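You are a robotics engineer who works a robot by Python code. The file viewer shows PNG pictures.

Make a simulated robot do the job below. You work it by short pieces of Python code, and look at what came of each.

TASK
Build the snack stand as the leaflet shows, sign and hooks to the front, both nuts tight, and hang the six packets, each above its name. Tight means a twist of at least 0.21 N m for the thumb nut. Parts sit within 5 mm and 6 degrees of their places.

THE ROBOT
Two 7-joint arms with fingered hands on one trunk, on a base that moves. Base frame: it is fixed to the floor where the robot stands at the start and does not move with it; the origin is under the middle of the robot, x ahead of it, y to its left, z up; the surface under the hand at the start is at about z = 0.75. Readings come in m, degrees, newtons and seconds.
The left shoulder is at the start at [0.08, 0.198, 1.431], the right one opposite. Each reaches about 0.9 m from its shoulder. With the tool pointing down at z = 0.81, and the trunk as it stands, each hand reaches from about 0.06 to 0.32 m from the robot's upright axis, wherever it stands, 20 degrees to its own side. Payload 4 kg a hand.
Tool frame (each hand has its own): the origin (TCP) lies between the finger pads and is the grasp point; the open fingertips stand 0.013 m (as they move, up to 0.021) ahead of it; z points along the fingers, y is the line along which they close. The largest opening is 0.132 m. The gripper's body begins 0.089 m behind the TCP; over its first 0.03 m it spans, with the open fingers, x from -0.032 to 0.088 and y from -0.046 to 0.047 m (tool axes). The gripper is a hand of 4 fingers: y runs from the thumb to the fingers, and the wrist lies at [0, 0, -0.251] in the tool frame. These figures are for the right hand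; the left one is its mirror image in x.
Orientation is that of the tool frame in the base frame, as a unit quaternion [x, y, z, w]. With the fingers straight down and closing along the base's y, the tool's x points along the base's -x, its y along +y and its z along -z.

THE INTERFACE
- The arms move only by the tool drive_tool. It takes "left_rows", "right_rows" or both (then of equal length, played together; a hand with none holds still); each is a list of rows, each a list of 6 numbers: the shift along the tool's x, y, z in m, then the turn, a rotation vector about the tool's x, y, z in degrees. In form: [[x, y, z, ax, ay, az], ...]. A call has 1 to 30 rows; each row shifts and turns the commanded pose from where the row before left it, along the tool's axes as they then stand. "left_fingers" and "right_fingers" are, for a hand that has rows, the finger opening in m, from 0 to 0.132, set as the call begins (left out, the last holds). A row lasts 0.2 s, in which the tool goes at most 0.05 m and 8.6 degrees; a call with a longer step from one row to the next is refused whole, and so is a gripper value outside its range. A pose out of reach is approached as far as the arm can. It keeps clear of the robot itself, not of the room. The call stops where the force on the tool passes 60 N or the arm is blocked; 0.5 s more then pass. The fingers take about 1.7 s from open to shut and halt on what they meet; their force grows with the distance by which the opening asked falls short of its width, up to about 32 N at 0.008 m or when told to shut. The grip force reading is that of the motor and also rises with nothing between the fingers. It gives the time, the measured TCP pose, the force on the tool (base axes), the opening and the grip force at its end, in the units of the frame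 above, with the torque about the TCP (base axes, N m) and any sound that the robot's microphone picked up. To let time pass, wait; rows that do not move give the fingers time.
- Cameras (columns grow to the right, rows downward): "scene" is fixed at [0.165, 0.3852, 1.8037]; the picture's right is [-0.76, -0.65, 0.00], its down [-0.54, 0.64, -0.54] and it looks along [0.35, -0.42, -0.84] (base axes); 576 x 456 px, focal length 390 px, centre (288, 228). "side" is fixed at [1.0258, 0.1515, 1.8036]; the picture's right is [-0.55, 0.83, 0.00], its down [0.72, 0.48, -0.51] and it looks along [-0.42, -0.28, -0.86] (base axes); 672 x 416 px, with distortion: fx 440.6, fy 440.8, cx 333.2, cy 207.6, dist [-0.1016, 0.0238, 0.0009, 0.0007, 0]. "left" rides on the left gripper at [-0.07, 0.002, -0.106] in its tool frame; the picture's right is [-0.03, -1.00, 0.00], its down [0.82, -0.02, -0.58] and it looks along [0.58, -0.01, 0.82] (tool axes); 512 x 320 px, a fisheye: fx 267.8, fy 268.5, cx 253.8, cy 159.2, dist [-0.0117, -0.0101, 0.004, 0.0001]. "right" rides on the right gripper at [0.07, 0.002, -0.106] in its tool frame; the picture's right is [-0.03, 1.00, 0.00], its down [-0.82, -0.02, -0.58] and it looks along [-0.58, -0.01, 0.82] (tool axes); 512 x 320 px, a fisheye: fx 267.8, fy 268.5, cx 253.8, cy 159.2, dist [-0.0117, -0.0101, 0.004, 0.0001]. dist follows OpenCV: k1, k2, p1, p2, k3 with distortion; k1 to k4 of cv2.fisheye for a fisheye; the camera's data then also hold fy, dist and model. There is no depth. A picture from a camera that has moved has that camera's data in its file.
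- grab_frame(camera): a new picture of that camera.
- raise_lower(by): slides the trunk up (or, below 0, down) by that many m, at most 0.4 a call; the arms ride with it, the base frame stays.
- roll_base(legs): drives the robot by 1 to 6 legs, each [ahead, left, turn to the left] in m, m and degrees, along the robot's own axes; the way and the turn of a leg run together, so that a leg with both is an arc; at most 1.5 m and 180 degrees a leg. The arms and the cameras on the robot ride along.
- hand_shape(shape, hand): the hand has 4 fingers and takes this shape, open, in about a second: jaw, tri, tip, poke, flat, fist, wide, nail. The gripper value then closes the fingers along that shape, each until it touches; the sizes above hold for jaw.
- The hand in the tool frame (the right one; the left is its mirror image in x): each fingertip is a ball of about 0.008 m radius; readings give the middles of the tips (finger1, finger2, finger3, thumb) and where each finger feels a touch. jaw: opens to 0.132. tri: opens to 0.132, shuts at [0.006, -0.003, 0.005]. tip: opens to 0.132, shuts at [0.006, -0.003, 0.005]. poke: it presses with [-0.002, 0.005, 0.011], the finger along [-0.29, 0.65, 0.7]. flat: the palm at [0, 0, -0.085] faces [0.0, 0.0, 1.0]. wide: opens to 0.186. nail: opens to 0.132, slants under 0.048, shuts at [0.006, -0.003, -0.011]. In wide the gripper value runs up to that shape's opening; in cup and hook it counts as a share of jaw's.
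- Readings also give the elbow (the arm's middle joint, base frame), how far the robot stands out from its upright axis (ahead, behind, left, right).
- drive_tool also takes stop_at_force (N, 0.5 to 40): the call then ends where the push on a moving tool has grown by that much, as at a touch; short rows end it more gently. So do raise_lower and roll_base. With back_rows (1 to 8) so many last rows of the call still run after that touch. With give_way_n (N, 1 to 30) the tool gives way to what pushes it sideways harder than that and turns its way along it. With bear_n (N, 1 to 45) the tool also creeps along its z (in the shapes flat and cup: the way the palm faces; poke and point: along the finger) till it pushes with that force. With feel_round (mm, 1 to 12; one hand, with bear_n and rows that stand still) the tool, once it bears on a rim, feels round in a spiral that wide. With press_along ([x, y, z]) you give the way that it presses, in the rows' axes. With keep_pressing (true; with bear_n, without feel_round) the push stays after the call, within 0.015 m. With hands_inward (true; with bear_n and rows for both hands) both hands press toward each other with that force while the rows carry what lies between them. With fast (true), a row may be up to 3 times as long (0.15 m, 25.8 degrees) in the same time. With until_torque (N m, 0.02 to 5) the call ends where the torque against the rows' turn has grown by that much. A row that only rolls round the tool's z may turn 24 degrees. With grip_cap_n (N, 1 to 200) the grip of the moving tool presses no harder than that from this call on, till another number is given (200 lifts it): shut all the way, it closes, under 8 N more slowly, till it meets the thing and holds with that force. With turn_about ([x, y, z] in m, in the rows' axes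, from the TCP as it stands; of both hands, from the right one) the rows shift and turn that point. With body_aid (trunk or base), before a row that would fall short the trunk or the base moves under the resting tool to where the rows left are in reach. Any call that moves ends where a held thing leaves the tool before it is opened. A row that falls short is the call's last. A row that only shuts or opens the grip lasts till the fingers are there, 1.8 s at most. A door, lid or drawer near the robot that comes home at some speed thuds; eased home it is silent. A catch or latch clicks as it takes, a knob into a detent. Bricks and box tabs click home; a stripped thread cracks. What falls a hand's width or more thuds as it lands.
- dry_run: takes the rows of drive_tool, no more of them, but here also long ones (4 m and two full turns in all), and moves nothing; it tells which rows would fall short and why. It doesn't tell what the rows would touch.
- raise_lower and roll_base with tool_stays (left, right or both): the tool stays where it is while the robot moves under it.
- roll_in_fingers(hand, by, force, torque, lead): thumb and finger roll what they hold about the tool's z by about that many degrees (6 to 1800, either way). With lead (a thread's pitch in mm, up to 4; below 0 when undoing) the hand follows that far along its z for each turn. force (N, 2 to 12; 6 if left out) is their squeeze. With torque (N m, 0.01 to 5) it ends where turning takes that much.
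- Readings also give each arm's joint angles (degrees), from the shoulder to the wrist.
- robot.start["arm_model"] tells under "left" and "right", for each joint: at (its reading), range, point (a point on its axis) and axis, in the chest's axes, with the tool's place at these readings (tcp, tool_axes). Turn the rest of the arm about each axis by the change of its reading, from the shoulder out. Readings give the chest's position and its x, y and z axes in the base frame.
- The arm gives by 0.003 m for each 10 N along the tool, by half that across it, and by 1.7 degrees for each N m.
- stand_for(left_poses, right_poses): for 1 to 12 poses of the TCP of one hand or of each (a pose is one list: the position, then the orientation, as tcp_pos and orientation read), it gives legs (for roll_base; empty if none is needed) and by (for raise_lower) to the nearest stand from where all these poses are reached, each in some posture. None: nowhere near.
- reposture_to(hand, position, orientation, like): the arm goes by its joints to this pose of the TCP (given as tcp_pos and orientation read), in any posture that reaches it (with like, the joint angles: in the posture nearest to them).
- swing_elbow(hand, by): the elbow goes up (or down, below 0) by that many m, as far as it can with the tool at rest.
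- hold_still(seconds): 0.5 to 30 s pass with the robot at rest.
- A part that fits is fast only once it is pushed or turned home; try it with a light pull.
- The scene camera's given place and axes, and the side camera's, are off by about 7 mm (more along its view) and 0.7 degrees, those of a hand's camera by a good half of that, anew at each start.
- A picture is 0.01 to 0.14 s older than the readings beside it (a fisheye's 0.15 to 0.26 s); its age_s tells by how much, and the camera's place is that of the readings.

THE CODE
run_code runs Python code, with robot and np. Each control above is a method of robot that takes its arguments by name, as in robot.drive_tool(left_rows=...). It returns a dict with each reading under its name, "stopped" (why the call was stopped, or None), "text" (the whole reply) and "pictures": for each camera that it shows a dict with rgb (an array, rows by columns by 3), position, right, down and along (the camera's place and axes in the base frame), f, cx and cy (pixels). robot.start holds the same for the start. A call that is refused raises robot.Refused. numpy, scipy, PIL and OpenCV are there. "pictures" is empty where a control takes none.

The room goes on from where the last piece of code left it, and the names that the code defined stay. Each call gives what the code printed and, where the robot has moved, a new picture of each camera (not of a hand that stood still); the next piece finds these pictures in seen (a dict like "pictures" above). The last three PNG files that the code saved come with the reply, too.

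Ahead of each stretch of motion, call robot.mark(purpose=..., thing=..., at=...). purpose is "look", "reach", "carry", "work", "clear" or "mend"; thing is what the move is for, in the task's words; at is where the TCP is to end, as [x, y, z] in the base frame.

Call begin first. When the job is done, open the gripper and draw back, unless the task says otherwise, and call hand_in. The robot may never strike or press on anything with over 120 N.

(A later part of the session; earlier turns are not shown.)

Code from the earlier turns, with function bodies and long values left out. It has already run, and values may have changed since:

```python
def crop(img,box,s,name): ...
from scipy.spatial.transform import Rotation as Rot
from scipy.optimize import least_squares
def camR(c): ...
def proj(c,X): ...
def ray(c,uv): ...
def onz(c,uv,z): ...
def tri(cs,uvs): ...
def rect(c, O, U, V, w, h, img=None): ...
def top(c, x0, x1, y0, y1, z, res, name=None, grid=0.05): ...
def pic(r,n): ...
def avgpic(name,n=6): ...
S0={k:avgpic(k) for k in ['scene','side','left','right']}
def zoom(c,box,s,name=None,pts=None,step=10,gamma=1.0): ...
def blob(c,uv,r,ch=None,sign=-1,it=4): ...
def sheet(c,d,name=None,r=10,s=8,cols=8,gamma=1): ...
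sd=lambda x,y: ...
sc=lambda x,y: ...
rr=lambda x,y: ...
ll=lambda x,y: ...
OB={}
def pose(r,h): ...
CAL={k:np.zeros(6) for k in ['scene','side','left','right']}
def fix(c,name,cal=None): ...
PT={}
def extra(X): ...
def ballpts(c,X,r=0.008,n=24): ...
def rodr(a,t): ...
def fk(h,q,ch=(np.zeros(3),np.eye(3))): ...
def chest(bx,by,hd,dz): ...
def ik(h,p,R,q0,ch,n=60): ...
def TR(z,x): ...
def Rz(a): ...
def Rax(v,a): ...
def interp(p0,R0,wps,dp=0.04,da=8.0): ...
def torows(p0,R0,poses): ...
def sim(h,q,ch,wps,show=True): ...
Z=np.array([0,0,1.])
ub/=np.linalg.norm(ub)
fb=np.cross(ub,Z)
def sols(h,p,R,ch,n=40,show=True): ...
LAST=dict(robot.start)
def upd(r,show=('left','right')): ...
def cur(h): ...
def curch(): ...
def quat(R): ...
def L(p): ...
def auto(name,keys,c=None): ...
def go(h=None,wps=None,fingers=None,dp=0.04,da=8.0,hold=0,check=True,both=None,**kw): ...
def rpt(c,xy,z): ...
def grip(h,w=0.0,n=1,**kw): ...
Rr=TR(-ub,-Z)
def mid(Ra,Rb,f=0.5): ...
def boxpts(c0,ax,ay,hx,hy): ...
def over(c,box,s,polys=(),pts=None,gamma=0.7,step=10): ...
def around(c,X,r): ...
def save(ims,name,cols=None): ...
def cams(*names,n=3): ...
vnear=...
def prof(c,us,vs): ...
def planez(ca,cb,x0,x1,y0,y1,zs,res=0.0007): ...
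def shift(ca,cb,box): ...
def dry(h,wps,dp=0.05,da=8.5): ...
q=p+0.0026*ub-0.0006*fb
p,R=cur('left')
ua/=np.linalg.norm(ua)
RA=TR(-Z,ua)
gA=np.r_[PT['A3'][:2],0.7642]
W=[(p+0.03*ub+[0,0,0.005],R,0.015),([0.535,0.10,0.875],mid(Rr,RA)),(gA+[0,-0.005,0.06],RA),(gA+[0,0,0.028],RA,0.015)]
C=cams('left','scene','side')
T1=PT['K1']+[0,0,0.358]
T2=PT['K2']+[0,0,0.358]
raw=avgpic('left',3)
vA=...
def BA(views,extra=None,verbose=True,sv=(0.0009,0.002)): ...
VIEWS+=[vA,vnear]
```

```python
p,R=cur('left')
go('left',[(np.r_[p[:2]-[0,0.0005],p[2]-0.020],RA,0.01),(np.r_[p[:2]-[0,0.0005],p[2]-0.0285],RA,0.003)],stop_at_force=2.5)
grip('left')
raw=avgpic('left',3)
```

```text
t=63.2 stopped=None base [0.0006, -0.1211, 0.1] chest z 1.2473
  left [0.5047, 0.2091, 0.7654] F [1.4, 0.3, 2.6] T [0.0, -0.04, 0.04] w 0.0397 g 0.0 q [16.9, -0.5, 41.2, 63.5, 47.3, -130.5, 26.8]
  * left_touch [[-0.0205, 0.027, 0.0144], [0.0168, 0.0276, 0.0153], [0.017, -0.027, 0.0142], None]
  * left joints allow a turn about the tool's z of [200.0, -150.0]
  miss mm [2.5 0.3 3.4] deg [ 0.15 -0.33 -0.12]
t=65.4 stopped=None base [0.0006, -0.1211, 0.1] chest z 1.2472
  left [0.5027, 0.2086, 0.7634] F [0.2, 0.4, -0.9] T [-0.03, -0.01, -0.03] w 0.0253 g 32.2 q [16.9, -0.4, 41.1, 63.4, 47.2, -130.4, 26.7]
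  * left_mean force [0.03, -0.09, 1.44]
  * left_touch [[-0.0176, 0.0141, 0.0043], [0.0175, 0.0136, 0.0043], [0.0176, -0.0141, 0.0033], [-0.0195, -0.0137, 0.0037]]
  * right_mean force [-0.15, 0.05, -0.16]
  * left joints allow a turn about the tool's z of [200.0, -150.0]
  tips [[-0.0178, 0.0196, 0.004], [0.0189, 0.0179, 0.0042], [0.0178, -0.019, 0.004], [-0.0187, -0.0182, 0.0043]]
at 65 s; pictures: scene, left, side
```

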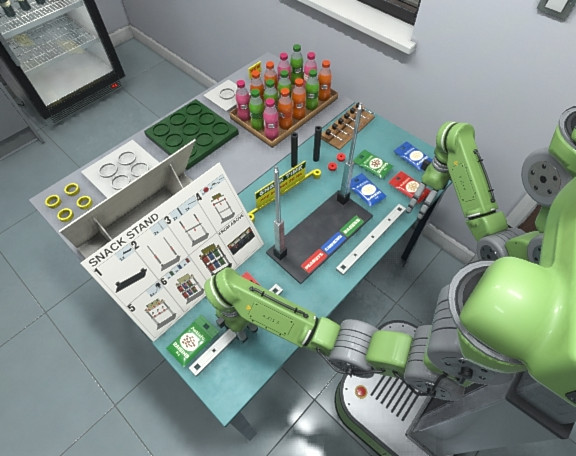

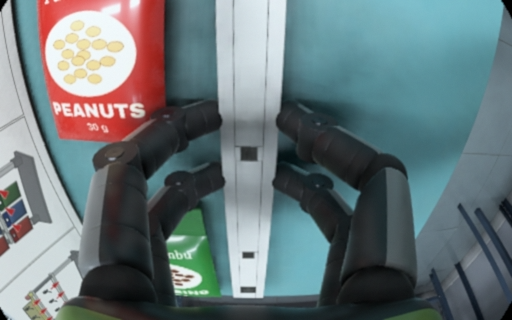

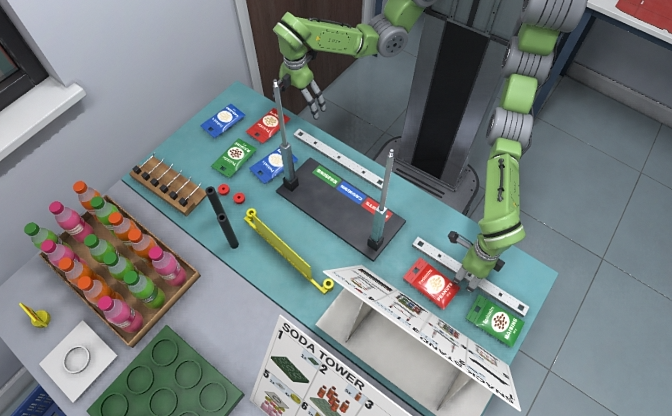

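```python
rawA=raw
ub=PT['K1']-PT['K2']; ub[2]=0; ub/=np.linalg.norm(ub); fb=np.cross(ub,Z); print(ub)
M0=(PT['K1']+PT['K2'])/2; RB=TR(-Z,ub)
robot.mark(purpose='carry',thing='lower bar',at=L([M0[0],M0[1],0.957]))
p,R=cur('left')
go('left',[(p+[0,0,0.015],R,0.008),(p+[0,0,0.06],R,0.025)])
upd(robot.raise_lower(by=LAST['trunk travel left (down, up)'][1]))
W=[([0.575,0.20,1.19],RB),([0.585,0.05,1.195],RB),([M0[0]+0.005,M0[1]+0.02,1.193],RB),([M0[0],M0[1],1.183],RB,0.01)]
sim('left',LAST['left_joint angles'],curch(),W+[([M0[0],M0[1],0.955],RB)]); print(dry('left',W+[([M0[0],M0[1],0.955],RB)]))
print(LAST['left_fingertips'])
```

```text
[0.08703805 0.99620499 0.        ]
t=66.6 stopped=None base [0.0006, -0.1211, 0.1] chest z 1.253
  left [0.5024, 0.2082, 0.8249] F [-1.2, 0.3, -1.0] T [0.0, 0.01, -0.02] w 0.0253 g 32.4 q [16.8, -3.8, 53.3, 60.8, 55.2, -141.7, 34.8]
  * left_touch [[-0.0175, 0.0137, 0.0033], [0.0179, 0.0142, 0.0043], [0.0184, -0.0137, 0.0042], [-0.0191, -0.0146, 0.0036]]
  * left joints allow a turn about the tool's z of [220.0, -150.0]
  miss mm [-0.3 -0.4  1.5] deg [-0.   -0.16 -0.  ]
t=69.2 stopped=None base [0.0006, -0.1211, 0.1] chest z 1.4269
  left [0.5036, 0.207, 0.9971] F [-0.1, 0.2, -1.7] T [0.02, 0.0, 0.01] w 0.0252 g 31.8 q [16.7, -3.4, 52.8, 60.8, 55.2, -141.7, 34.8]
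  right [0.3178, -0.452, 1.0059] F [-0.6, -0.6, 0.8] T [-0.02, 0.01, -0.02] w 0.132 g 0.1 q [30.4, -38.0, 56.5, 99.2, 107.3, 162.3, -13.1]
  * left_touch [[-0.0175, 0.0139, 0.0049], [0.0179, 0.0143, 0.0037], [0.0185, -0.0134, 0.0048], [-0.0189, -0.014, 0.0043]]
[0.575 0.2   1.19 ] [  13   22   77   20   74 -164   56] err 0.000 elbow [0.3  0.13 1.33]
[0.585 0.05  1.195] [  -4   21   81   15   71 -160   69] err 0.000 elbow [0.3  0.07 1.34]
[ 0.552 -0.16   1.193] [ -27   29   74   12   63 -152   85] err 0.000 elbow [ 0.29 -0.03  1.35]
[ 0.547 -0.18   1.183] [ -29   29   71   13   62 -150   86] err 0.000 elbow [ 0.29 -0.04  1.35]
[ 0.547 -0.18   0.955] [ -29   22   38   33   38 -115   63] err 0.000 elbow [ 0.28 -0.03  1.22]
every row is in reach
left fingertips at the last pose, as now bent (base frame): [[0.565, -0.199, 0.952], [0.567, -0.163, 0.952], [0.53, -0.16, 0.952], [0.528, -0.197, 0.951]]
[[-0.0178, 0.0196, 0.004], [0.0189, 0.0179, 0.0042], [0.0178, -0.019, 0.004], [-0.0187, -0.0182, 0.0043]]
at 69 s; pictures: scene, right, left, side
```

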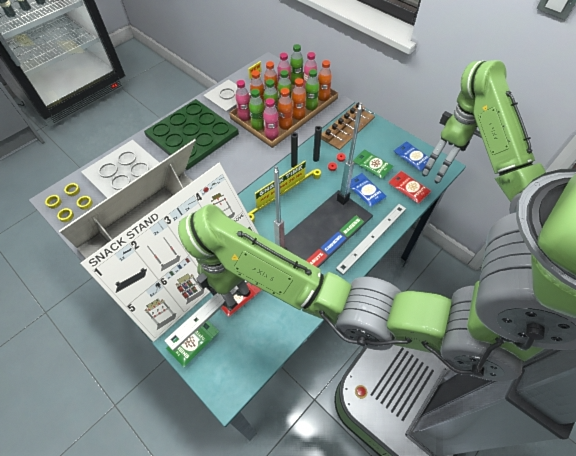

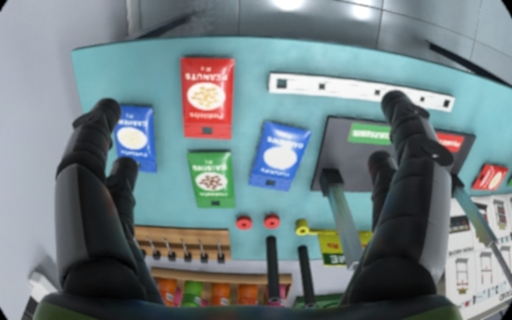

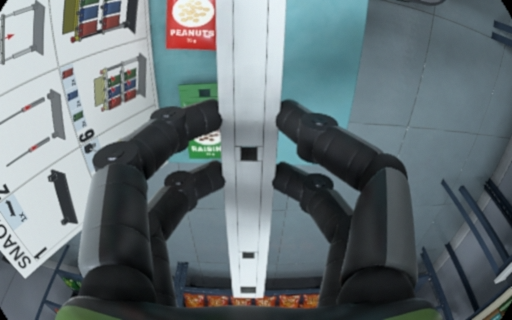

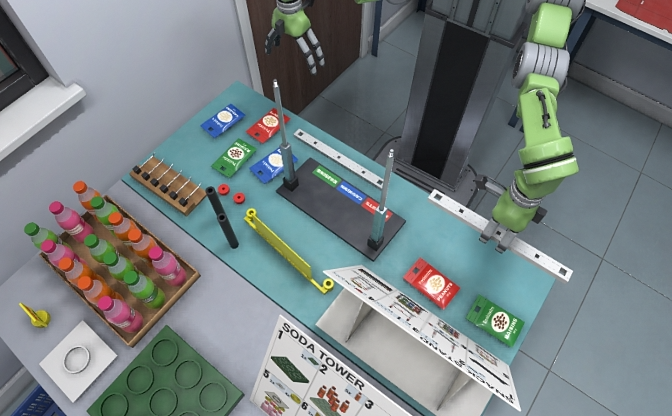

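```python
C=cams('scene','side')
T1,e1=tri([C['scene'],C['side']],[(275.5,166.3),(391.3,150.0)]); T2,e2=tri([C['scene'],C['side']],[(360.1,102.8),(274.6,79.8)]); print(T1,e1,T2,e2,np.linalg.norm(T1-T2))
Cpost=C
M=(T1+T2)/2
W=[([0.575,0.20,1.19],RB),([0.585,0.05,1.195],RB),([M[0]+0.005,M[1]+0.02,1.193],RB),([M[0],M[1],1.181],RB,0.008)]
go('left',W,hold=2)
C=cams('scene','side','left')
p,R=cur('left'); H1=p+R@[0.145,0,0.002]; H2=p+R@[-0.145,0,0.002]
save([over(C[k],around(C[k],T,16),14,[boxpts(H,R[:,0],R[:,1],0.0065,0.0065)],pts=T,step=5) for T,H in ((T1,H1),(T2,H2)) for k in('scene','side','left')],'b.png',3)
```

```text
[ 0.55975651 -0.03663377  1.15863449] [array([ 0.3, -0.3]), array([0.3, 0.4])] [ 0.53495169 -0.32589593  1.1589675 ] [array([ 0.2, -0.2]), array([0.1, 0.2])] 0.2903239359607349
t=74.3 stopped=None base [0.0006, -0.1211, 0.1] chest z 1.4308
  left [0.5462, -0.1813, 1.1816] F [-0.6, 0.6, -1.7] T [-0.02, 0.01, -0.03] w 0.0253 g 32.1 q [-29.4, 27.3, 74.1, 11.4, 59.5, -147.4, 83.9]
  * left_mean force [0.04, -0.09, -1.11]
  * left_touch [[-0.0183, 0.0133, 0.0042], [0.0182, 0.0142, 0.0036], [0.0178, -0.0137, 0.0041], [-0.0178, -0.014, 0.0038]]
  * right_mean force [0.02, -0.19, 0.1]
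  * left joints allow a turn about the tool's z of [270.0, -90.0]
  miss mm [-1.2 -0.   0.6] deg [-0.09 -0.24 -0.04]
at 74 s; pictures: scene, left, side, b.png
```

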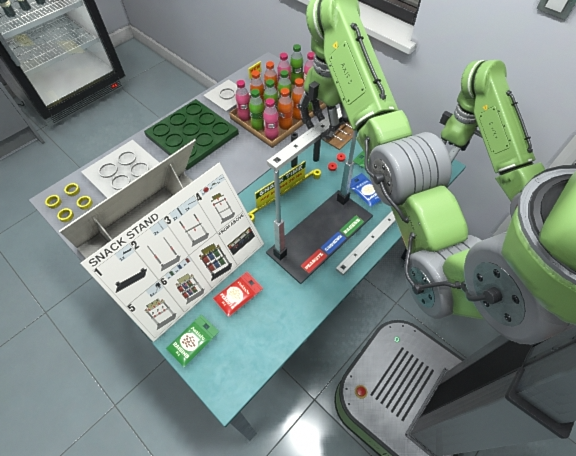

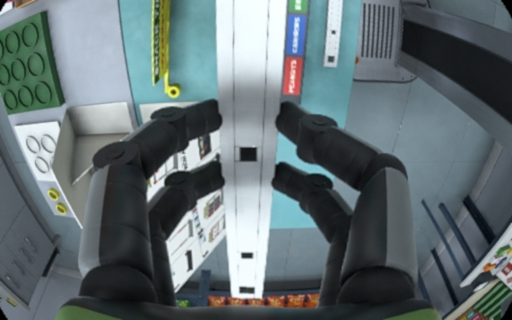

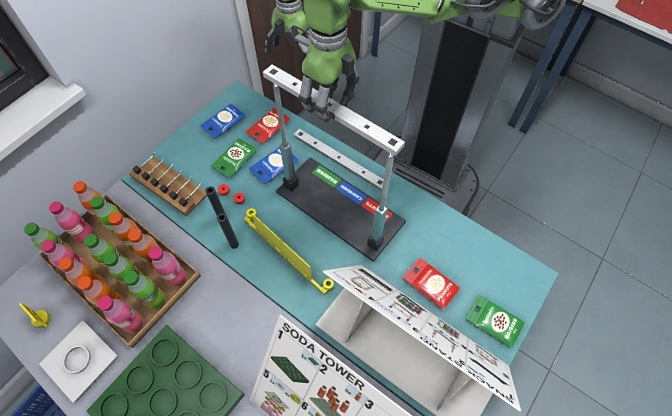

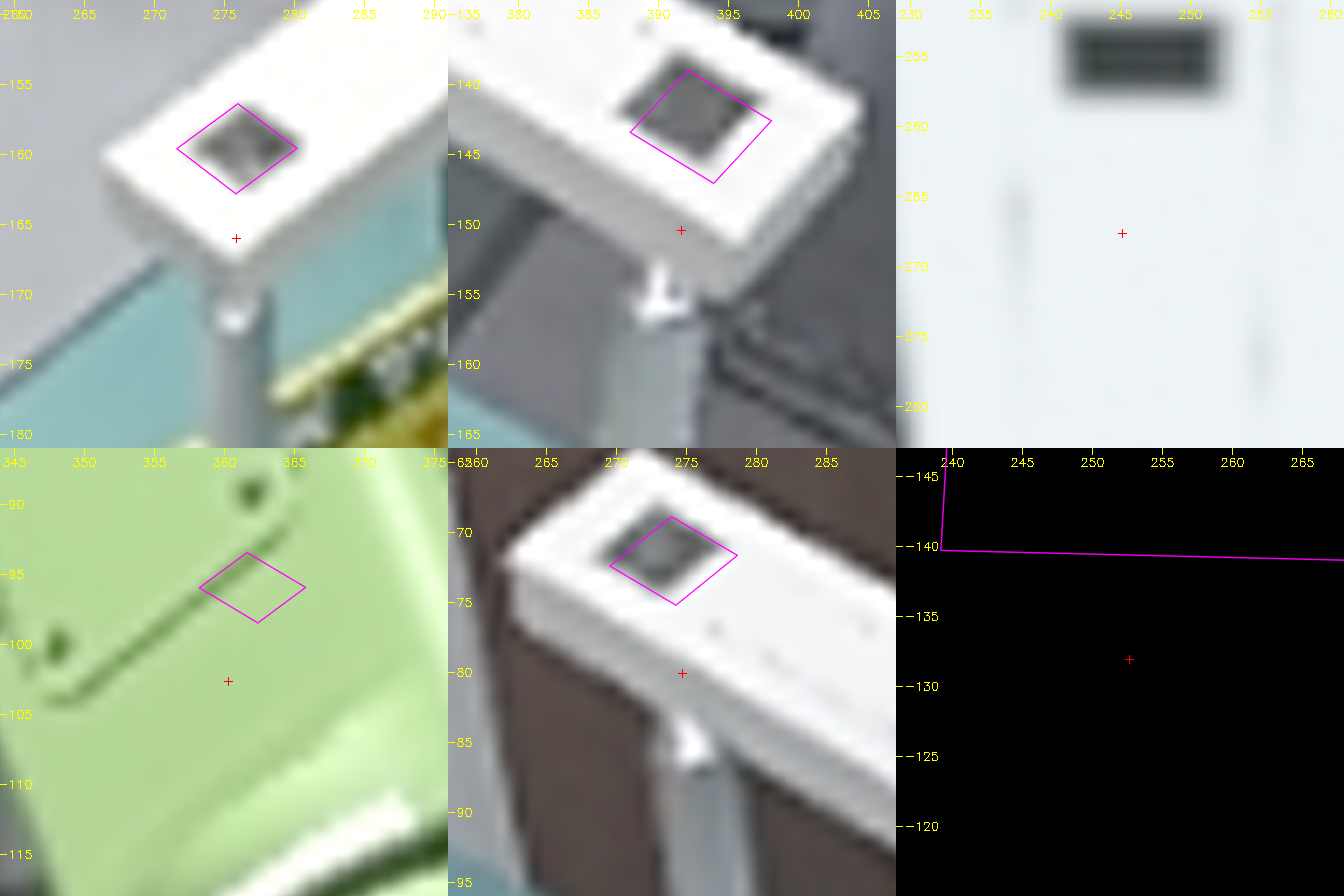

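```python
def fitbar(C,p,R,vis):
    offs=[0.145,0.088,0,-0.088,-0.145]; obs=[]
    for k,idx in vis.items():
        for i in idx:
            X=p+R@[offs[i],0,0.001]; uv=proj(C[k],X)[0]; px=(0.013 if i in(0,4) else 0.008)*C[k]['f']/np.linalg.norm(X-C[k]['position'])
            obs.append((k,i,blob(C[k],uv,px*0.72+0.8)))
    def pts(x):
        R2=Rot.from_rotvec(x[3]*Z+x[4]*R[:,1]).as_matrix()@R; return np.array([p+x[:3]+R2@[o,0,0.001] for o in offs])
    def res(x):
        X=pts(x); return np.r_[np.concatenate([(proj(C[k],X[i])[0]-uv)/0.2 for k,i,uv in obs]),x[:3]/0.004,x[3]/0.02,x[4]/0.004]
    o=least_squares(res,np.zeros(5),x_scale=0.001); print('fit',np.round(o.fun[:-5]*0.2,1),np.round(o.x[:3]*1000,1),np.round(np.degrees(o.x[3:]),2))
    return pts(o.x)
X=fitbar(C,p,R,{'scene':[0,1],'side':[0,1,3,4]})
print(X[0]-T1,X[4]-T2)
```

```text
fit [ 0.2 -0.2  0.3 -0.3  0.1  0.2  0.2  0.2  0.1  0.1 -0.   0. ] [-0.4 -2.1 -0.1] [ 0.32 -0.14]
[-0.00206387 -0.00227034  0.02129625] [-0.00108586 -0.0020258   0.02200961]
at 74 s; pictures: none, as the robot has not moved
```

```python
def alignbar(X,Ta,Tb):
    d=(Ta+Tb)/2-(X[0]+X[-1])/2; d[2]=0; a=Ta-Tb; b=X[0]-X[-1]
    return d,np.degrees(np.arctan2(a[1],a[0])-np.arctan2(b[1],b[0]))
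d,yaw=alignbar(X,T1,T2); print(d,yaw)
R2=Rz(yaw)@R
r=go('left',[(p+d-[0,0,0.003],R2,0.003),(p+d-[0,0,0.045],R2,0.004)],stop_at_force=4,hold=2)
```

```text
[0.00157487 0.00214807 0.        ] -0.1883944259792192
t=77.4 stopped=None base [0.0006, -0.1211, 0.1] chest z 1.4308
  left [0.5494, -0.1787, 1.1354] F [0.1, -0.5, -1.5] T [0.01, -0.03, 0.02] w 0.0253 g 32.0 q [-29.0, 22.9, 69.7, 17.2, 54.7, -141.2, 78.6]
  * left_mean force [-0.44, -0.27, -0.95]
  * left_touch [[-0.0181, 0.0137, 0.0041], [0.0185, 0.0139, 0.0036], [0.0187, -0.0147, 0.0037], [-0.0172, -0.0136, 0.0041]]
  * right_mean force [0.26, -0.02, -0.06]
  * left joints allow a turn about the tool's z of [270.0, -100.0]
  miss mm [ 1.6  0.5 -1.2] deg [ 0.16 -0.01  0.19]
at 77 s; pictures: scene, left, side
```

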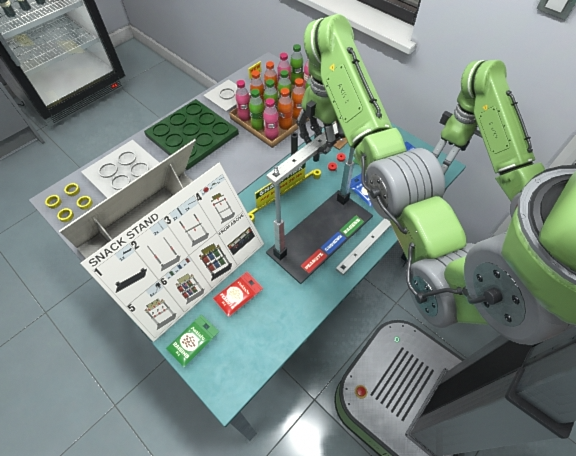

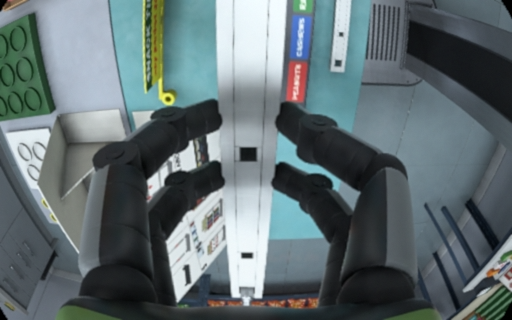

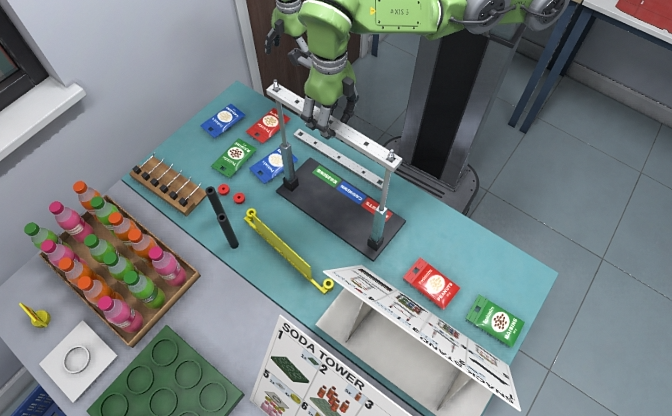

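```python
p,R=cur('left')
r=go('left',[(np.r_[p[:2],0.972],R,0.016)])
p,R=cur('left')
r=go('left',[(p-[0,0,0.025],R,0.003)],stop_at_force=5)
```

```text
t=80.1 stopped=None base [0.0006, -0.1211, 0.1] chest z 1.4272
  left [0.5483, -0.1792, 0.9716] F [0.3, -0.2, -2.6] T [0.03, 0.0, -0.02] w 0.0253 g 31.9 q [-29.1, 19.2, 47.5, 28.0, 38.5, -115.9, 62.5]
  * left_touch [[-0.0178, 0.0136, 0.0033], [0.0175, 0.0141, 0.0044], [0.0186, -0.0135, 0.0037], [-0.0192, -0.0143, 0.0038]]
  * left joints allow a turn about the tool's z of [240.0, -110.0]
  miss mm [-1.1 -0.5 -0.4] deg [0. 0. 0.]
t=82.0 stopped=stopped in row 7 (left hand): the force on the tool changed by as much as was asked; the commanded pose now lies on the row's line, as far along as the tool got base [0.0006, -0.1211, 0.1] chest z 1.4272
  left [0.5466, -0.1782, 0.9596] F [0.2, -0.1, 1.3] T [0.0, -0.01, -0.03] w 0.0257 g 32.3 q [-29.0, 19.5, 45.7, 27.9, 37.2, -113.6, 61.2]
  * left_touch [[-0.0183, 0.0139, 0.0042], [0.018, 0.0146, 0.0035], [0.0177, -0.0134, 0.0035], [-0.0196, -0.0141, 0.0043]]
  * left joints allow a turn about the tool's z of [240.0, -110.0]
  * stopped in row 7 (left hand) the force on the tool changed by as much as was asked; the commanded pose now lies on the row's line, as far along as the tool got
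  miss mm [-1.7  1.  13. ] deg [0. 0. 0.]
at 82 s; pictures: scene, left, side
```

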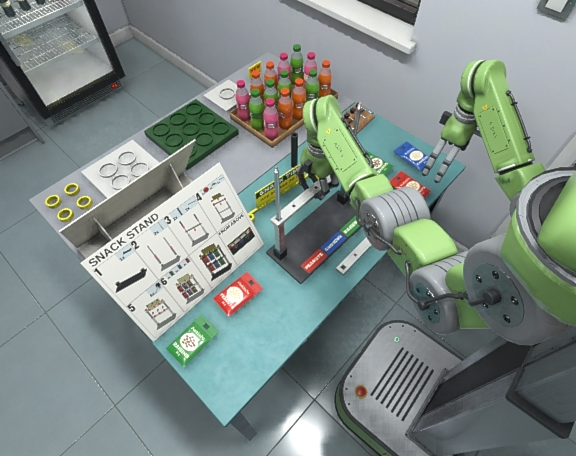

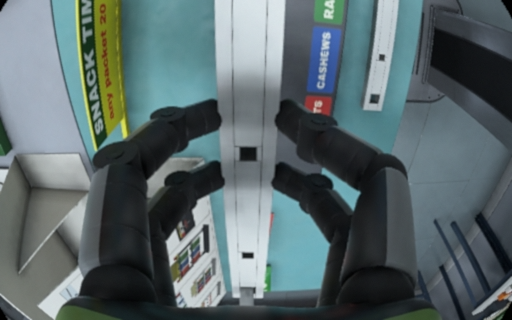

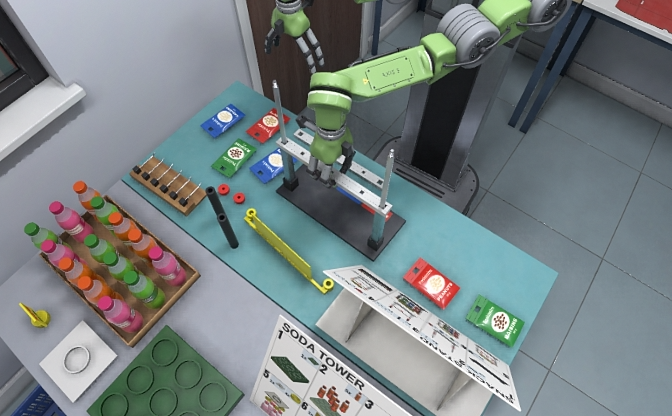

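```python
p,R=cur('left')
park=np.array([0.24,0.33,1.02])
robot.mark(purpose='clear',thing='lower bar',at=L(park))
grip('left',0.045)
Rp=Rz(50)@R
W=[(p+[-0.005,0,0.04],R,0.02),([0.42,-0.12,1.01],R),([0.33,0.12,1.02],Rz(25)@R),(park,Rp)]
sim('left',LAST['left_joint angles'],curch(),W)
go('left',W)
sc_=fix(S0['scene'],'scene'); sd_=fix(S0['side'],'side')
print('leg foot',onz(sc_,[(403,262)],0),'wall foot',onz(sc_,[(424,238),(470,262)],0))
print('table corner',onz(sd_,[(237,81),(121.5,179)],0.75))
C=cams('scene','side')
save([top(C[k],0.62,0.90,-0.80,-0.02,0.78,0.00055,grid=0.02) for k in('scene','side')],'a.png',1)
```

```text
t=83.2 stopped=None base [0.0006, -0.1211, 0.1] chest z 1.4272
  left [0.5469, -0.1783, 0.9598] F [-0.5, 1.0, -0.3] T [0.01, -0.04, 0.0] w 0.0458 g 0.1 q [-29.0, 19.5, 45.7, 27.9, 37.2, -113.5, 61.2]
  * left_mean force [-0.14, -0.16, 0.75]
  * right_mean force [-0.1, 0.18, 0.09]
  * left joints allow a turn about the tool's z of [240.0, -110.0]
  tips [[-0.0184, 0.0301, 0.0052], [0.0179, 0.0299, 0.0054], [0.018, -0.0295, 0.0053], [-0.0179, -0.0302, 0.0052]]
[ 0.542 -0.178  1.   ] [ -29   17   53   28   41 -121   66] err 0.000 elbow [ 0.27 -0.03  1.24]
[ 0.42 -0.12  1.01] [ -31  -26   83   48   49 -133   74] err 0.000 elbow [0.16 0.03 1.22]
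[0.33 0.12 1.02] [   9  -65   89   83   51 -136   61] err 0.000 elbow [0.03 0.07 1.22]
[0.24 0.33 1.02] [  57  -51   86   74   54 -140   41] err 0.000 elbow [0.08 0.08 1.21]
DRY: left hand would fall short: row 14, 15, 16, 17, 18, 19, 20 (row 14: the arm would meet the robot's body; short by 0.015 m and 1.0 degrees; another posture of the arm reaches the last pose; with body_aid the robot looks for a place from which the rows are in reach)
left fingertips at the last pose, as now bent (base frame): [[0.275, 0.339, 1.015], [0.25, 0.364, 1.015], [0.208, 0.322, 1.015], [0.233, 0.296, 1.015]]
Traceback (most recent call last):
  File "code42", line 9, in <module>
    go('left',W)
    ~~^^^^^^^^^^
  File "code14", line 17, in go
    if not d['text'].startswith('every row is in reach'): print('DRY:',d['text']); raise RuntimeError('not in reach')
                                                                                   ^^^^^^^^^^^^^^^^^^^^^^^^^^^^^^^^^^
RuntimeError: not in reach
at 83 s; pictures: scene, left, side
```

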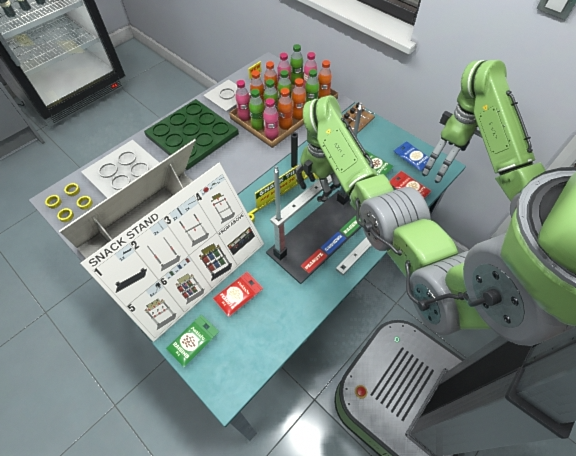

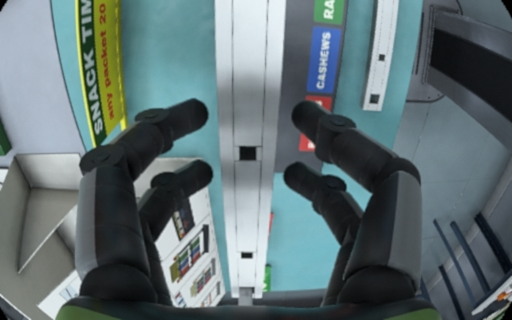

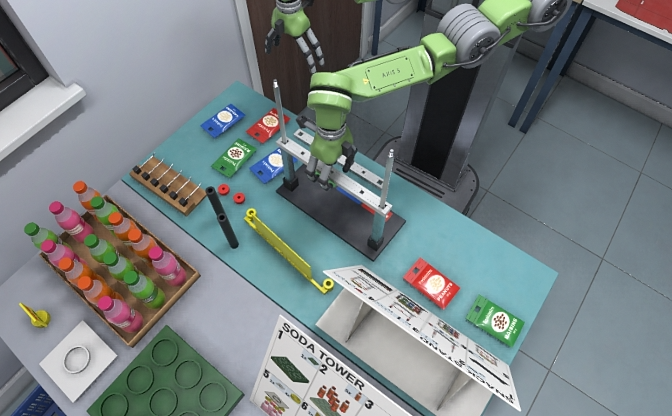

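```python
p,R=cur('left')
park=np.array([0.30,0.39,1.02]); Rp=Rz(30)@R
robot.mark(purpose='clear',thing='lower bar',at=L(park))
W=[(p+[-0.005,0,0.04],R,0.02),([0.44,-0.13,1.01],R),([0.42,0.15,1.02],Rz(15)@R),(park,Rp)]
go('left',W,dp=0.045)
sc_=fix(S0['scene'],'scene'); sd_=fix(S0['side'],'side')
print('leg foot',onz(sc_,[(403,262)],0),'wall foot',onz(sc_,[(424,238),(470,262)],0))
print('table corner',onz(sd_,[(237,81),(121.5,179)],0.75))
C=cams('scene','side')
save([top(c,0.62,0.90,-0.80,-0.02,0.78,0.00055,grid=0.02) for c in(sc_,sd_)],'a.png',1)
```

```text
t=88.2 stopped=None base [0.0006, -0.1211, 0.1] chest z 1.4241
  left [0.3004, 0.3893, 1.0194] F [0.3, 0.5, 0.4] T [0.01, -0.01, 0.04] w 0.0453 g 0.0 q [54.5, -27.2, 80.5, 56.2, 54.5, -140.5, 24.5]
  * left joints allow a turn about the tool's z of [210.0, -150.0]
  miss mm [ 0.4 -0.7 -0.6] deg [ 0.11 -0.01 -0.06]
leg foot [[ 3.26400463e-01 -7.16774229e-01  2.22044605e-16]] wall foot [[ 0.31547713 -0.91538628  0.        ]
 [ 0.06022002 -0.9386547   0.        ]]
table corner [[ 0.29550824 -0.73166364  0.75      ]
 [ 0.78879751 -0.76279495  0.75      ]]
at 88 s; pictures: scene, left, side, a.png
```

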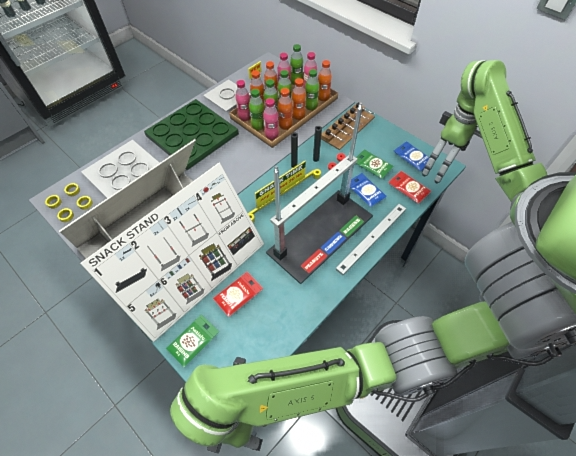

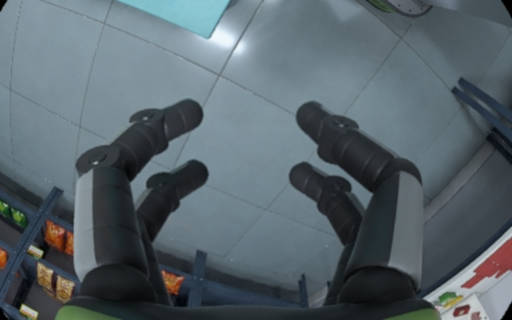

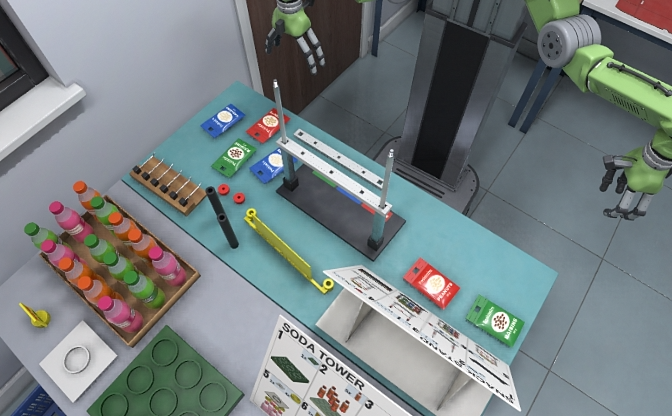

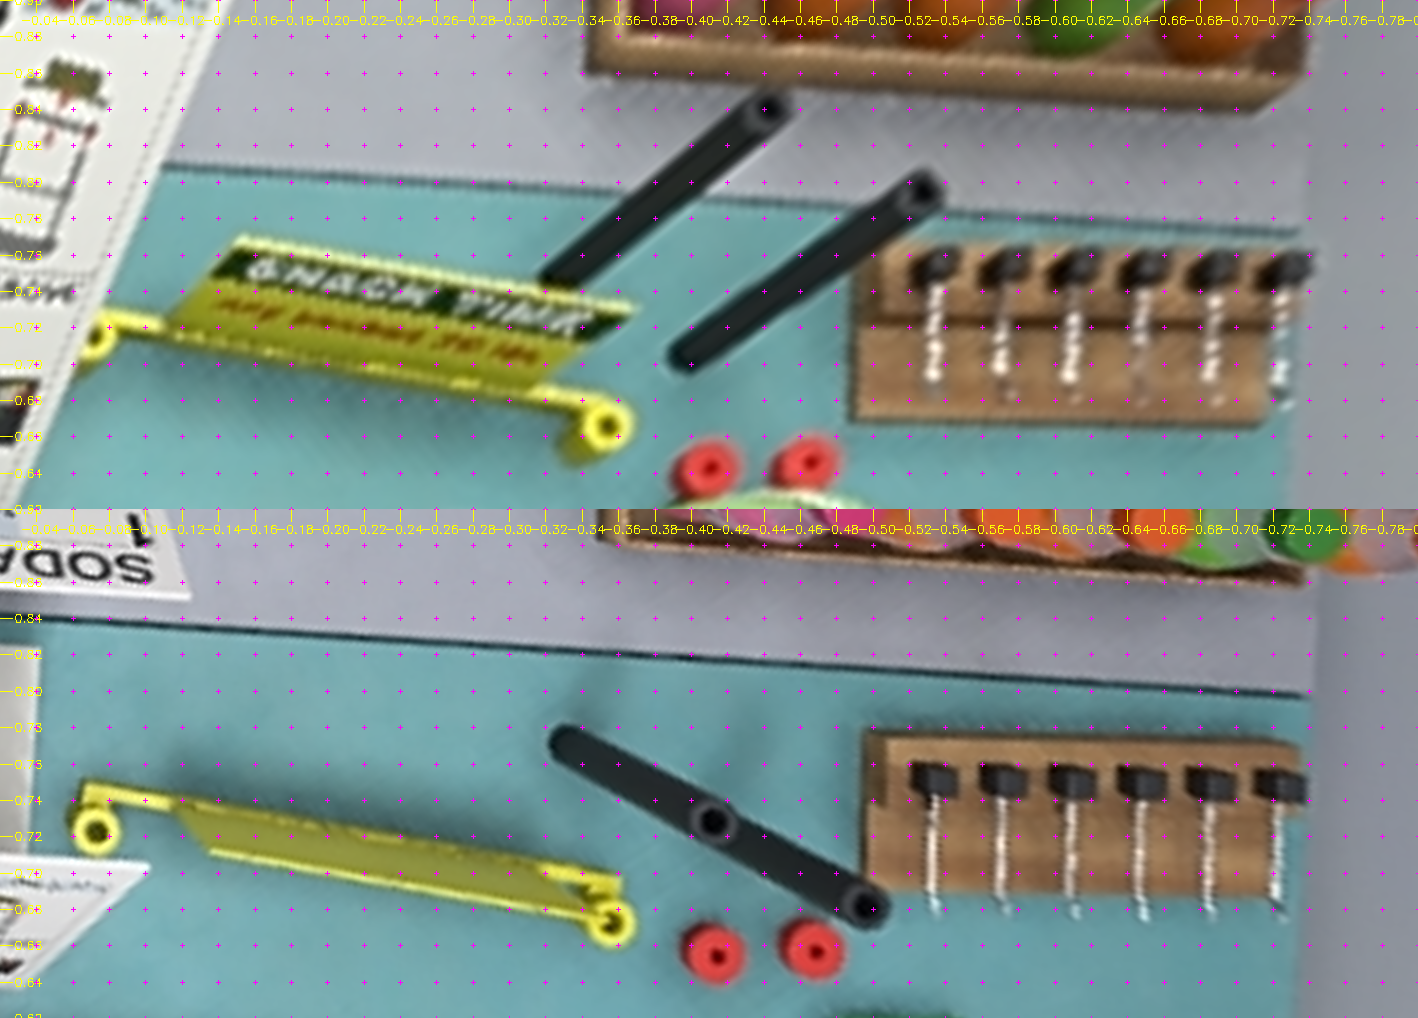

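```python
def rp(c,x,y,z=0.78): return proj(c,[x,y,z])[0]
SG1,e=tri([sc_,sd_],[rp(sc_,0.768,-0.151),rp(sd_,0.712,-0.136)]); print(SG1,e)
SG2,e=tri([sc_,sd_],[rp(sc_,0.730,-0.371),rp(sd_,0.674,-0.355)]); print(SG2,e)
PT['R1']=onz(sd_,[OB['side']['R1']],PT['R2'][2])[0]; print(PT['R1'],PT['R2'],np.linalg.norm(PT['R1']-PT['R2']))
print('sill',tri([sc_,sd_],[(413,52),(83,92)]))
print('leaflet top right',tri([sc_,sd_],[(219,162),(323,271)]),'bottom right',onz(sc_,[(263.5,243.5)],0.75))
def dirv(psi,tilt=0): return np.array([np.cos(np.radians(psi))*np.cos(np.radians(tilt)),np.sin(np.radians(psi))*np.cos(np.radians(tilt)),-np.sin(np.radians(tilt))])
def RH(psi): return TR(dirv(psi),Z)
ch=chest(0.12,-0.35,0,-0.11)
s2=np.r_[PT['S2'][:2],0.872]; s1=np.r_[PT['S1'][:2],0.872]
pre=s2-0.06*dirv(40)+[0,0,0.02]
q,e=ik('right',pre,RH(40),[0,10,10,50,140,-55,-50],ch); print(np.round(q),e)
tl=np.r_[T1[:2],1.29]; tr=np.r_[T2[:2],1.29]
W=[(s2,RH(40)),(s2+[0,0,0.05],RH(40)),([0.64,-0.42,1.29],RH(45)),(tl,RH(58)),(tl-[0,0,0.21],RH(58)),(tl-[0,0,0.2]-0.05*dirv(58),RH(58)),([0.42,-0.36,1.08],RH(58)),([0.6,-0.46,0.98],RH(55)),(s1-0.05*dirv(55),RH(55)),(s1,RH(55)),(s1+[0,0,0.05],RH(55)),([0.62,-0.36,1.29],RH(55)),(tr,RH(50)),(tr-[0,0,0.21],RH(50)),(tr-[0,0,0.2]-0.05*dirv(50),RH(50))]
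Q=sim('right',q,ch,W)
qa=np.array(LAST['right_joint angles']); ch1=chest(0.12,-0.35,0,0)
for f in np.linspace(0,1,9): 
    t,Rt,ps,ax=fk('right',qa+(q-qa)*f,ch1); print(np.round(t,2),np.round(ps[5],2))
```

```text
[ 0.73125541 -0.11848012  0.84247307] [array([ 0., -0.]), array([0. , 0.1])]
[ 0.69547891 -0.32445288  0.84264449] [array([-0.1,  0.1]), array([-0.1, -0.1])]
[ 0.72024405 -0.07483575  0.77257838] [ 0.669393   -0.35993103  0.77257838] 0.28959480305218005
sill (array([ 0.68183327, -0.95400457,  0.91596736]), [array([-0.5,  0.7]), array([-0.6, -0.9])])
leaflet top right (array([ 0.77673971, -0.04437724,  1.01249573]), [array([-0.1,  0.1]), array([-0.1, -0.1])]) bottom right [[ 0.6283187  -0.03638364  0.75      ]]
[ 15. -18.  25.  69. 117. -66.   1.] 8.514417044637978e-06
[ 0.721 -0.422  0.872] [  6  -7  20  59 121 -57  -9] err 0.000 elbow [ 0.25 -0.55  1.  ]
[ 0.721 -0.422  0.922] [  6 -14  28  67 113 -55   2] err 0.000 elbow [ 0.23 -0.55  1.  ]
[ 0.64 -0.42  1.29] [ 11 -35  77  97  86 -81  77] err 0.000 elbow [ 0.24 -0.55  1.08]
[ 0.56  -0.037  1.29 ] [-52 -13  74  72  21 -51  97] err 0.000 elbow [ 0.28 -0.45  1.11]
[ 0.56  -0.037  1.08 ] [-52 -18  51  72  26 -18  74] err 0.000 elbow [ 0.24 -0.49  1.04]
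[ 0.533 -0.079  1.09 ] [-52 -29  54  82  27 -21  75] err 0.000 elbow [ 0.21 -0.53  1.04]
[ 0.42 -0.36  1.08] [ 17 -59  23 133 114 -89  33] err 0.000 elbow [-0.01 -0.48  1.08]
[ 0.6  -0.46  0.98] [ 25 -21  21  93 118 -96  33] err 0.000 elbow [ 0.18 -0.54  1.  ]
[ 0.734 -0.389  0.872] [  7  12   5  54 121 -75  -1] err 0.000 elbow [ 0.32 -0.56  1.01]
[ 0.763 -0.348  0.872] [  1  19   2  46 123 -69  -7] err 0.000 elbow [ 0.35 -0.55  1.02]
[ 0.763 -0.348  0.922] [  1  11  10  59 115 -66   6] err 0.000 elbow [ 0.32 -0.55  1.01]
[ 0.62 -0.36  1.29] [  4 -18  57 108  89 -88  87] err 0.000 elbow [ 0.28 -0.55  1.05]
[ 0.535 -0.326  1.29 ] [ -9 -35  57 130  68 -81  93] err 0.000 elbow [ 0.2  -0.55  1.04]
[ 0.535 -0.326  1.08 ] [ -9 -38  19 127  84 -51  40] err 0.000 elbow [ 0.08 -0.57  1.02]
[ 0.503 -0.364  1.09 ] [  4 -44  17 134  96 -66  39] err 0.000 elbow [ 0.04 -0.54  1.03]
[ 0.43 -0.68  1.01] [ 0.43 -0.68  1.27]
[ 0.43 -0.77  1.  ] [ 0.45 -0.68  1.23]
[ 0.46 -0.84  1.01] [ 0.46 -0.68  1.2 ]
[ 0.53 -0.88  1.03] [ 0.47 -0.67  1.16]
[ 0.61 -0.86  1.06] [ 0.48 -0.66  1.13]
[ 0.69 -0.8   1.07] [ 0.48 -0.65  1.1 ]
[ 0.73 -0.69  1.06] [ 0.48 -0.64  1.06]
[ 0.73 -0.57  1.04] [ 0.49 -0.63  1.03]
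[ 0.68 -0.46  1.  ] [ 0.48 -0.62  1.  ]
at 88 s; pictures: none, as the robot has not moved
```

```python
print('door foot',onz(sd_,[(300,113),(338,82)],0))
P1=np.array([0.60,-0.52,1.06]); R1=RH(20)
q1,e=ik('right',P1,R1,[40,0,20,70,110,-70,0],curch()); print(np.round(q1),e)
for f in np.linspace(0,1,9): 
    t,Rt,ps,ax=fk('right',qa+(q1-qa)*f,curch()); print(np.round(t,2),np.round(ps[5],2))
q=q1
for f in np.linspace(0,1,5):
    q,e=ik('right',P1,R1,q,chest(0.10*f,-0.12-0.23*f,0,0)); print(np.round(q),round(e,4))
ch=chest(0.10,-0.35,0,-0.13); chU=chest(0.10,-0.35,0,0)
Q=sim('right',q,ch,[(pre,RH(40))]+W)
uB=PT['B1']-PT['B5']; uB[2]=0; uB/=np.linalg.norm(uB); RBr=TR(-Z,uB); gB=np.r_[PT['B3'][:2],0.7645]
print('bar'); Q=sim('right',Q[-1],ch,[([0.42,-0.35,0.95],mid(RH(50),RBr)),(gB+[0,0,0.05],RBr),(gB,RBr),(gB+[0,0,0.05],RBr)])
Q=sim('right',Q[-1],chU,[([0.48,-0.16,1.12],RBr),([0.49,-0.16,1.19],RBr),([0.547,-0.18,1.19],RBr),([0.547,-0.18,1.12],RBr),([0.547,-0.18,1.19],RBr)])
us=SG1-SG2; us[2]=0; us/=np.linalg.norm(us)
def RS(u,t=45): return TR(u*np.sin(np.radians(t))-Z*np.cos(np.radians(t)),Z)
gS=SG2+0.04*us; gS[2]=0.818
print('sign'); Q=sim('right',Q[-1],chU,[([0.62,-0.28,1.21],RS(us)),([0.69,-0.30,1.1],RS(us)),(gS+[0,-0.03,0.17],RS(us))])
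Q=sim('right',Q[-1],ch,[(gS,RS(us)),(gS+[0,0,0.1],RS(us))])
Q=sim('right',Q[-1],chU,[([0.66,-0.28,1.25],RS(us)),([0.56,-0.245,1.25],RS(ub)),([0.56,-0.245,1.19],RS(ub))])
```

```text
door foot [[-2.25128938e-01 -9.09025583e-01  0.00000000e+00]
 [-5.35292722e-01 -8.66819922e-01 -2.22044605e-16]]
[ 46.   2.  20.  64. 114. -78.  18.] 0.00015857971210366274
[ 0.31 -0.45  1.01] [ 0.31 -0.45  1.26]
[ 0.3  -0.57  1.  ] [ 0.33 -0.47  1.23]
[ 0.32 -0.67  1.03] [ 0.34 -0.49  1.2 ]
[ 0.37 -0.74  1.07] [ 0.35 -0.51  1.18]
[ 0.45 -0.76  1.12] [ 0.35 -0.53  1.15]
[ 0.52 -0.74  1.14] [ 0.36 -0.55  1.13]
[ 0.58 -0.68  1.14] [ 0.36 -0.57  1.1 ]
[ 0.61 -0.6   1.11] [ 0.36 -0.59  1.08]
[ 0.6  -0.52  1.06] [ 0.36 -0.61  1.06]
[ 45.   3.  19.  63. 114. -77.  17.] 0.0001
[ 42. -10.  22.  74. 112. -73.  17.] 0.0001
[ 37. -20.  24.  84. 110. -66.  15.] 0.0001
[ 29. -30.  24.  92. 108. -57.  11.] 0.0002
[ 18. -37.  23.  98. 109. -44.   3.] 0.0
[ 0.675 -0.46   0.892] [ 14 -13  19  75 114 -64   6] err 0.000 elbow [ 0.2  -0.55  0.97]
[ 0.721 -0.422  0.872] [  6  -3  15  64 117 -55  -3] err 0.000 elbow [ 0.24 -0.55  0.98]
[ 0.721 -0.422  0.922] [  6  -8  22  72 108 -54   8] err 0.000 elbow [ 0.23 -0.55  0.98]
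[ 0.64 -0.42  1.29] [ 10 -21  69  98  85 -85  85] err 0.000 elbow [ 0.26 -0.56  1.06]
[ 0.56  -0.037  1.29 ] [-50  -1  62  78  26 -58  99] err 0.000 elbow [ 0.28 -0.42  1.08]
[ 0.56  -0.037  1.08 ] [-50 -10  41  79  28 -25  76] err 0.000 elbow [ 0.23 -0.48  1.01]
[ 0.533 -0.079  1.09 ] [-49 -20  44  89  30 -28  77] err 0.000 elbow [ 0.21 -0.51  1.  ]
[ 0.42 -0.36  1.08] [ 14 -55  25 134 111 -86  39] err 0.000 elbow [-0.01 -0.5   1.04]
[ 0.6  -0.46  0.98] [ 23 -18  22  94 117 -94  36] err 0.000 elbow [ 0.17 -0.54  0.98]
[ 0.734 -0.389  0.872] [  7  14   5  54 119 -74   2] err 0.000 elbow [ 0.31 -0.56  0.99]
[ 0.763 -0.348  0.872] [  1  22   2  47 121 -68  -4] err 0.000 elbow [ 0.34 -0.55  1.01]
[ 0.763 -0.348  0.922] [  1  14  10  58 113 -66   8] err 0.000 elbow [ 0.32 -0.55  1.  ]
[ 0.62 -0.36  1.29] [  4 -11  56 104  89 -89  90] err 0.000 elbow [ 0.29 -0.55  1.04]
[ 0.535 -0.326  1.29 ] [ -8 -28  58 125  69 -86  98] err 0.000 elbow [ 0.22 -0.54  1.03]
[ 0.535 -0.326  1.08 ] [ -8 -34  21 127  80 -55  48] err 0.000 elbow [ 0.08 -0.56  0.99]
[ 0.503 -0.364  1.09 ] [  4 -40  20 133  92 -67  46] err 0.000 elbow [ 0.05 -0.54  1.  ]
bar
[ 0.42 -0.35  0.95] [ -15  -45   30  134   63 -102   72] err 0.000 elbow [ 0.06 -0.58  1.01]
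[ 0.379 -0.268  0.814] [ -54  -19   42   86   54 -140  111] err 0.000 elbow [ 0.2  -0.51  1.  ]
[ 0.379 -0.268  0.764] [ -54  -16   32   85   45 -127  103] err 0.000 elbow [ 0.2  -0.52  0.99]
[ 0.379 -0.268  0.814] [ -54  -19   41   87   54 -140  112] err 0.000 elbow [ 0.2  -0.51  1.  ]
[ 0.48 -0.16  1.12] [ -52   11   64   42   74 -164  130] err 0.000 elbow [ 0.3  -0.39  1.26]
[ 0.49 -0.16  1.19] [ -51   17   81   20   74 -164  129] err 0.000 elbow [ 0.31 -0.38  1.33]
[ 0.547 -0.18   1.19 ] [ -45   24   71   23   74 -164  122] err 0.000 elbow [ 0.34 -0.38  1.33]
[ 0.547 -0.18   1.12 ] [ -45   20   57   39   67 -156  116] err 0.000 elbow [ 0.34 -0.38  1.27]
[ 0.547 -0.18   1.19 ] [ -45   24   71   23   74 -164  123] err 0.000 elbow [ 0.34 -0.38  1.33]
sign
[ 0.62 -0.28  1.21] [ -13   -1   64   67   90 -131   91] err 0.000 elbow [ 0.34 -0.51  1.22]
[ 0.69 -0.3   1.1 ] [  -8   12   42   59   80 -114   66] err 0.000 elbow [ 0.37 -0.52  1.2 ]
[ 0.702 -0.315  0.988] [ -7  17  27  52  74 -99  46] err 0.000 elbow [ 0.37 -0.53  1.17]
[ 0.702 -0.285  0.818] [-10  21  20  47  70 -89  39] err 0.000 elbow [ 0.37 -0.51  1.04]
[ 0.702 -0.285  0.918] [ -10   16   33   55   75 -105   57] err 0.000 elbow [ 0.37 -0.51  1.06]
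[ 0.66 -0.28  1.25] [ -11   12   61   58   93 -134   93] err 0.000 elbow [ 0.38 -0.51  1.25]
[ 0.56  -0.245  1.25 ] [ -19   -6   73   70   96 -139  102] err 0.000 elbow [ 0.32 -0.5   1.23]
[ 0.56  -0.245  1.19 ] [ -19   -9   63   76   90 -131   92] err 0.000 elbow [ 0.3 -0.5  1.2]
at 88 s; pictures: none, as the robot has not moved
```

```python
robot.mark(purpose='reach',thing='first sleeve',at=L(s2))
upd(robot.reposture_to(hand='right',position=L(P1),orientation=quat(R1),like=[float(v) for v in np.round(q1)]))
upd(robot.roll_base(legs=[[0.10,-0.23,0]],tool_stays='right'))
```

```text
t=93.8 stopped=None base [0.0006, -0.1211, 0.1] chest z 1.4274
  left [0.3018, 0.3899, 1.0205] F [0.3, 0.3, 0.3] T [0.0, -0.02, 0.01] w 0.0453 g 0.1 q [54.5, -26.1, 77.9, 58.0, 55.1, -141.3, 25.1]
  right [0.6005, -0.5203, 1.0589] F [-0.6, 0.1, 0.2] T [0.05, 0.01, -0.04] w 0.1321 g 0.0 q [45.9, 0.7, 22.8, 62.1, 113.7, -77.5, 17.2]
t=99.4 stopped=None base [0.099, -0.3493, 0.2] chest z 1.4284
  left [0.4001, 0.1597, 1.0193] F [-0.1, 0.2, -0.4] T [-0.02, 0.0, 0.02] w 0.0453 g 0.0 q [54.4, -26.1, 77.9, 58.1, 55.1, -141.3, 25.1]
  right [0.5994, -0.5209, 1.0595] F [0.0, -0.1, 0.1] T [0.01, -0.01, 0.0] w 0.1321 g 0.2 q [18.5, -39.3, 26.0, 97.9, 108.2, -44.7, 3.3]
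at 99 s; pictures: scene, right, left, side
```

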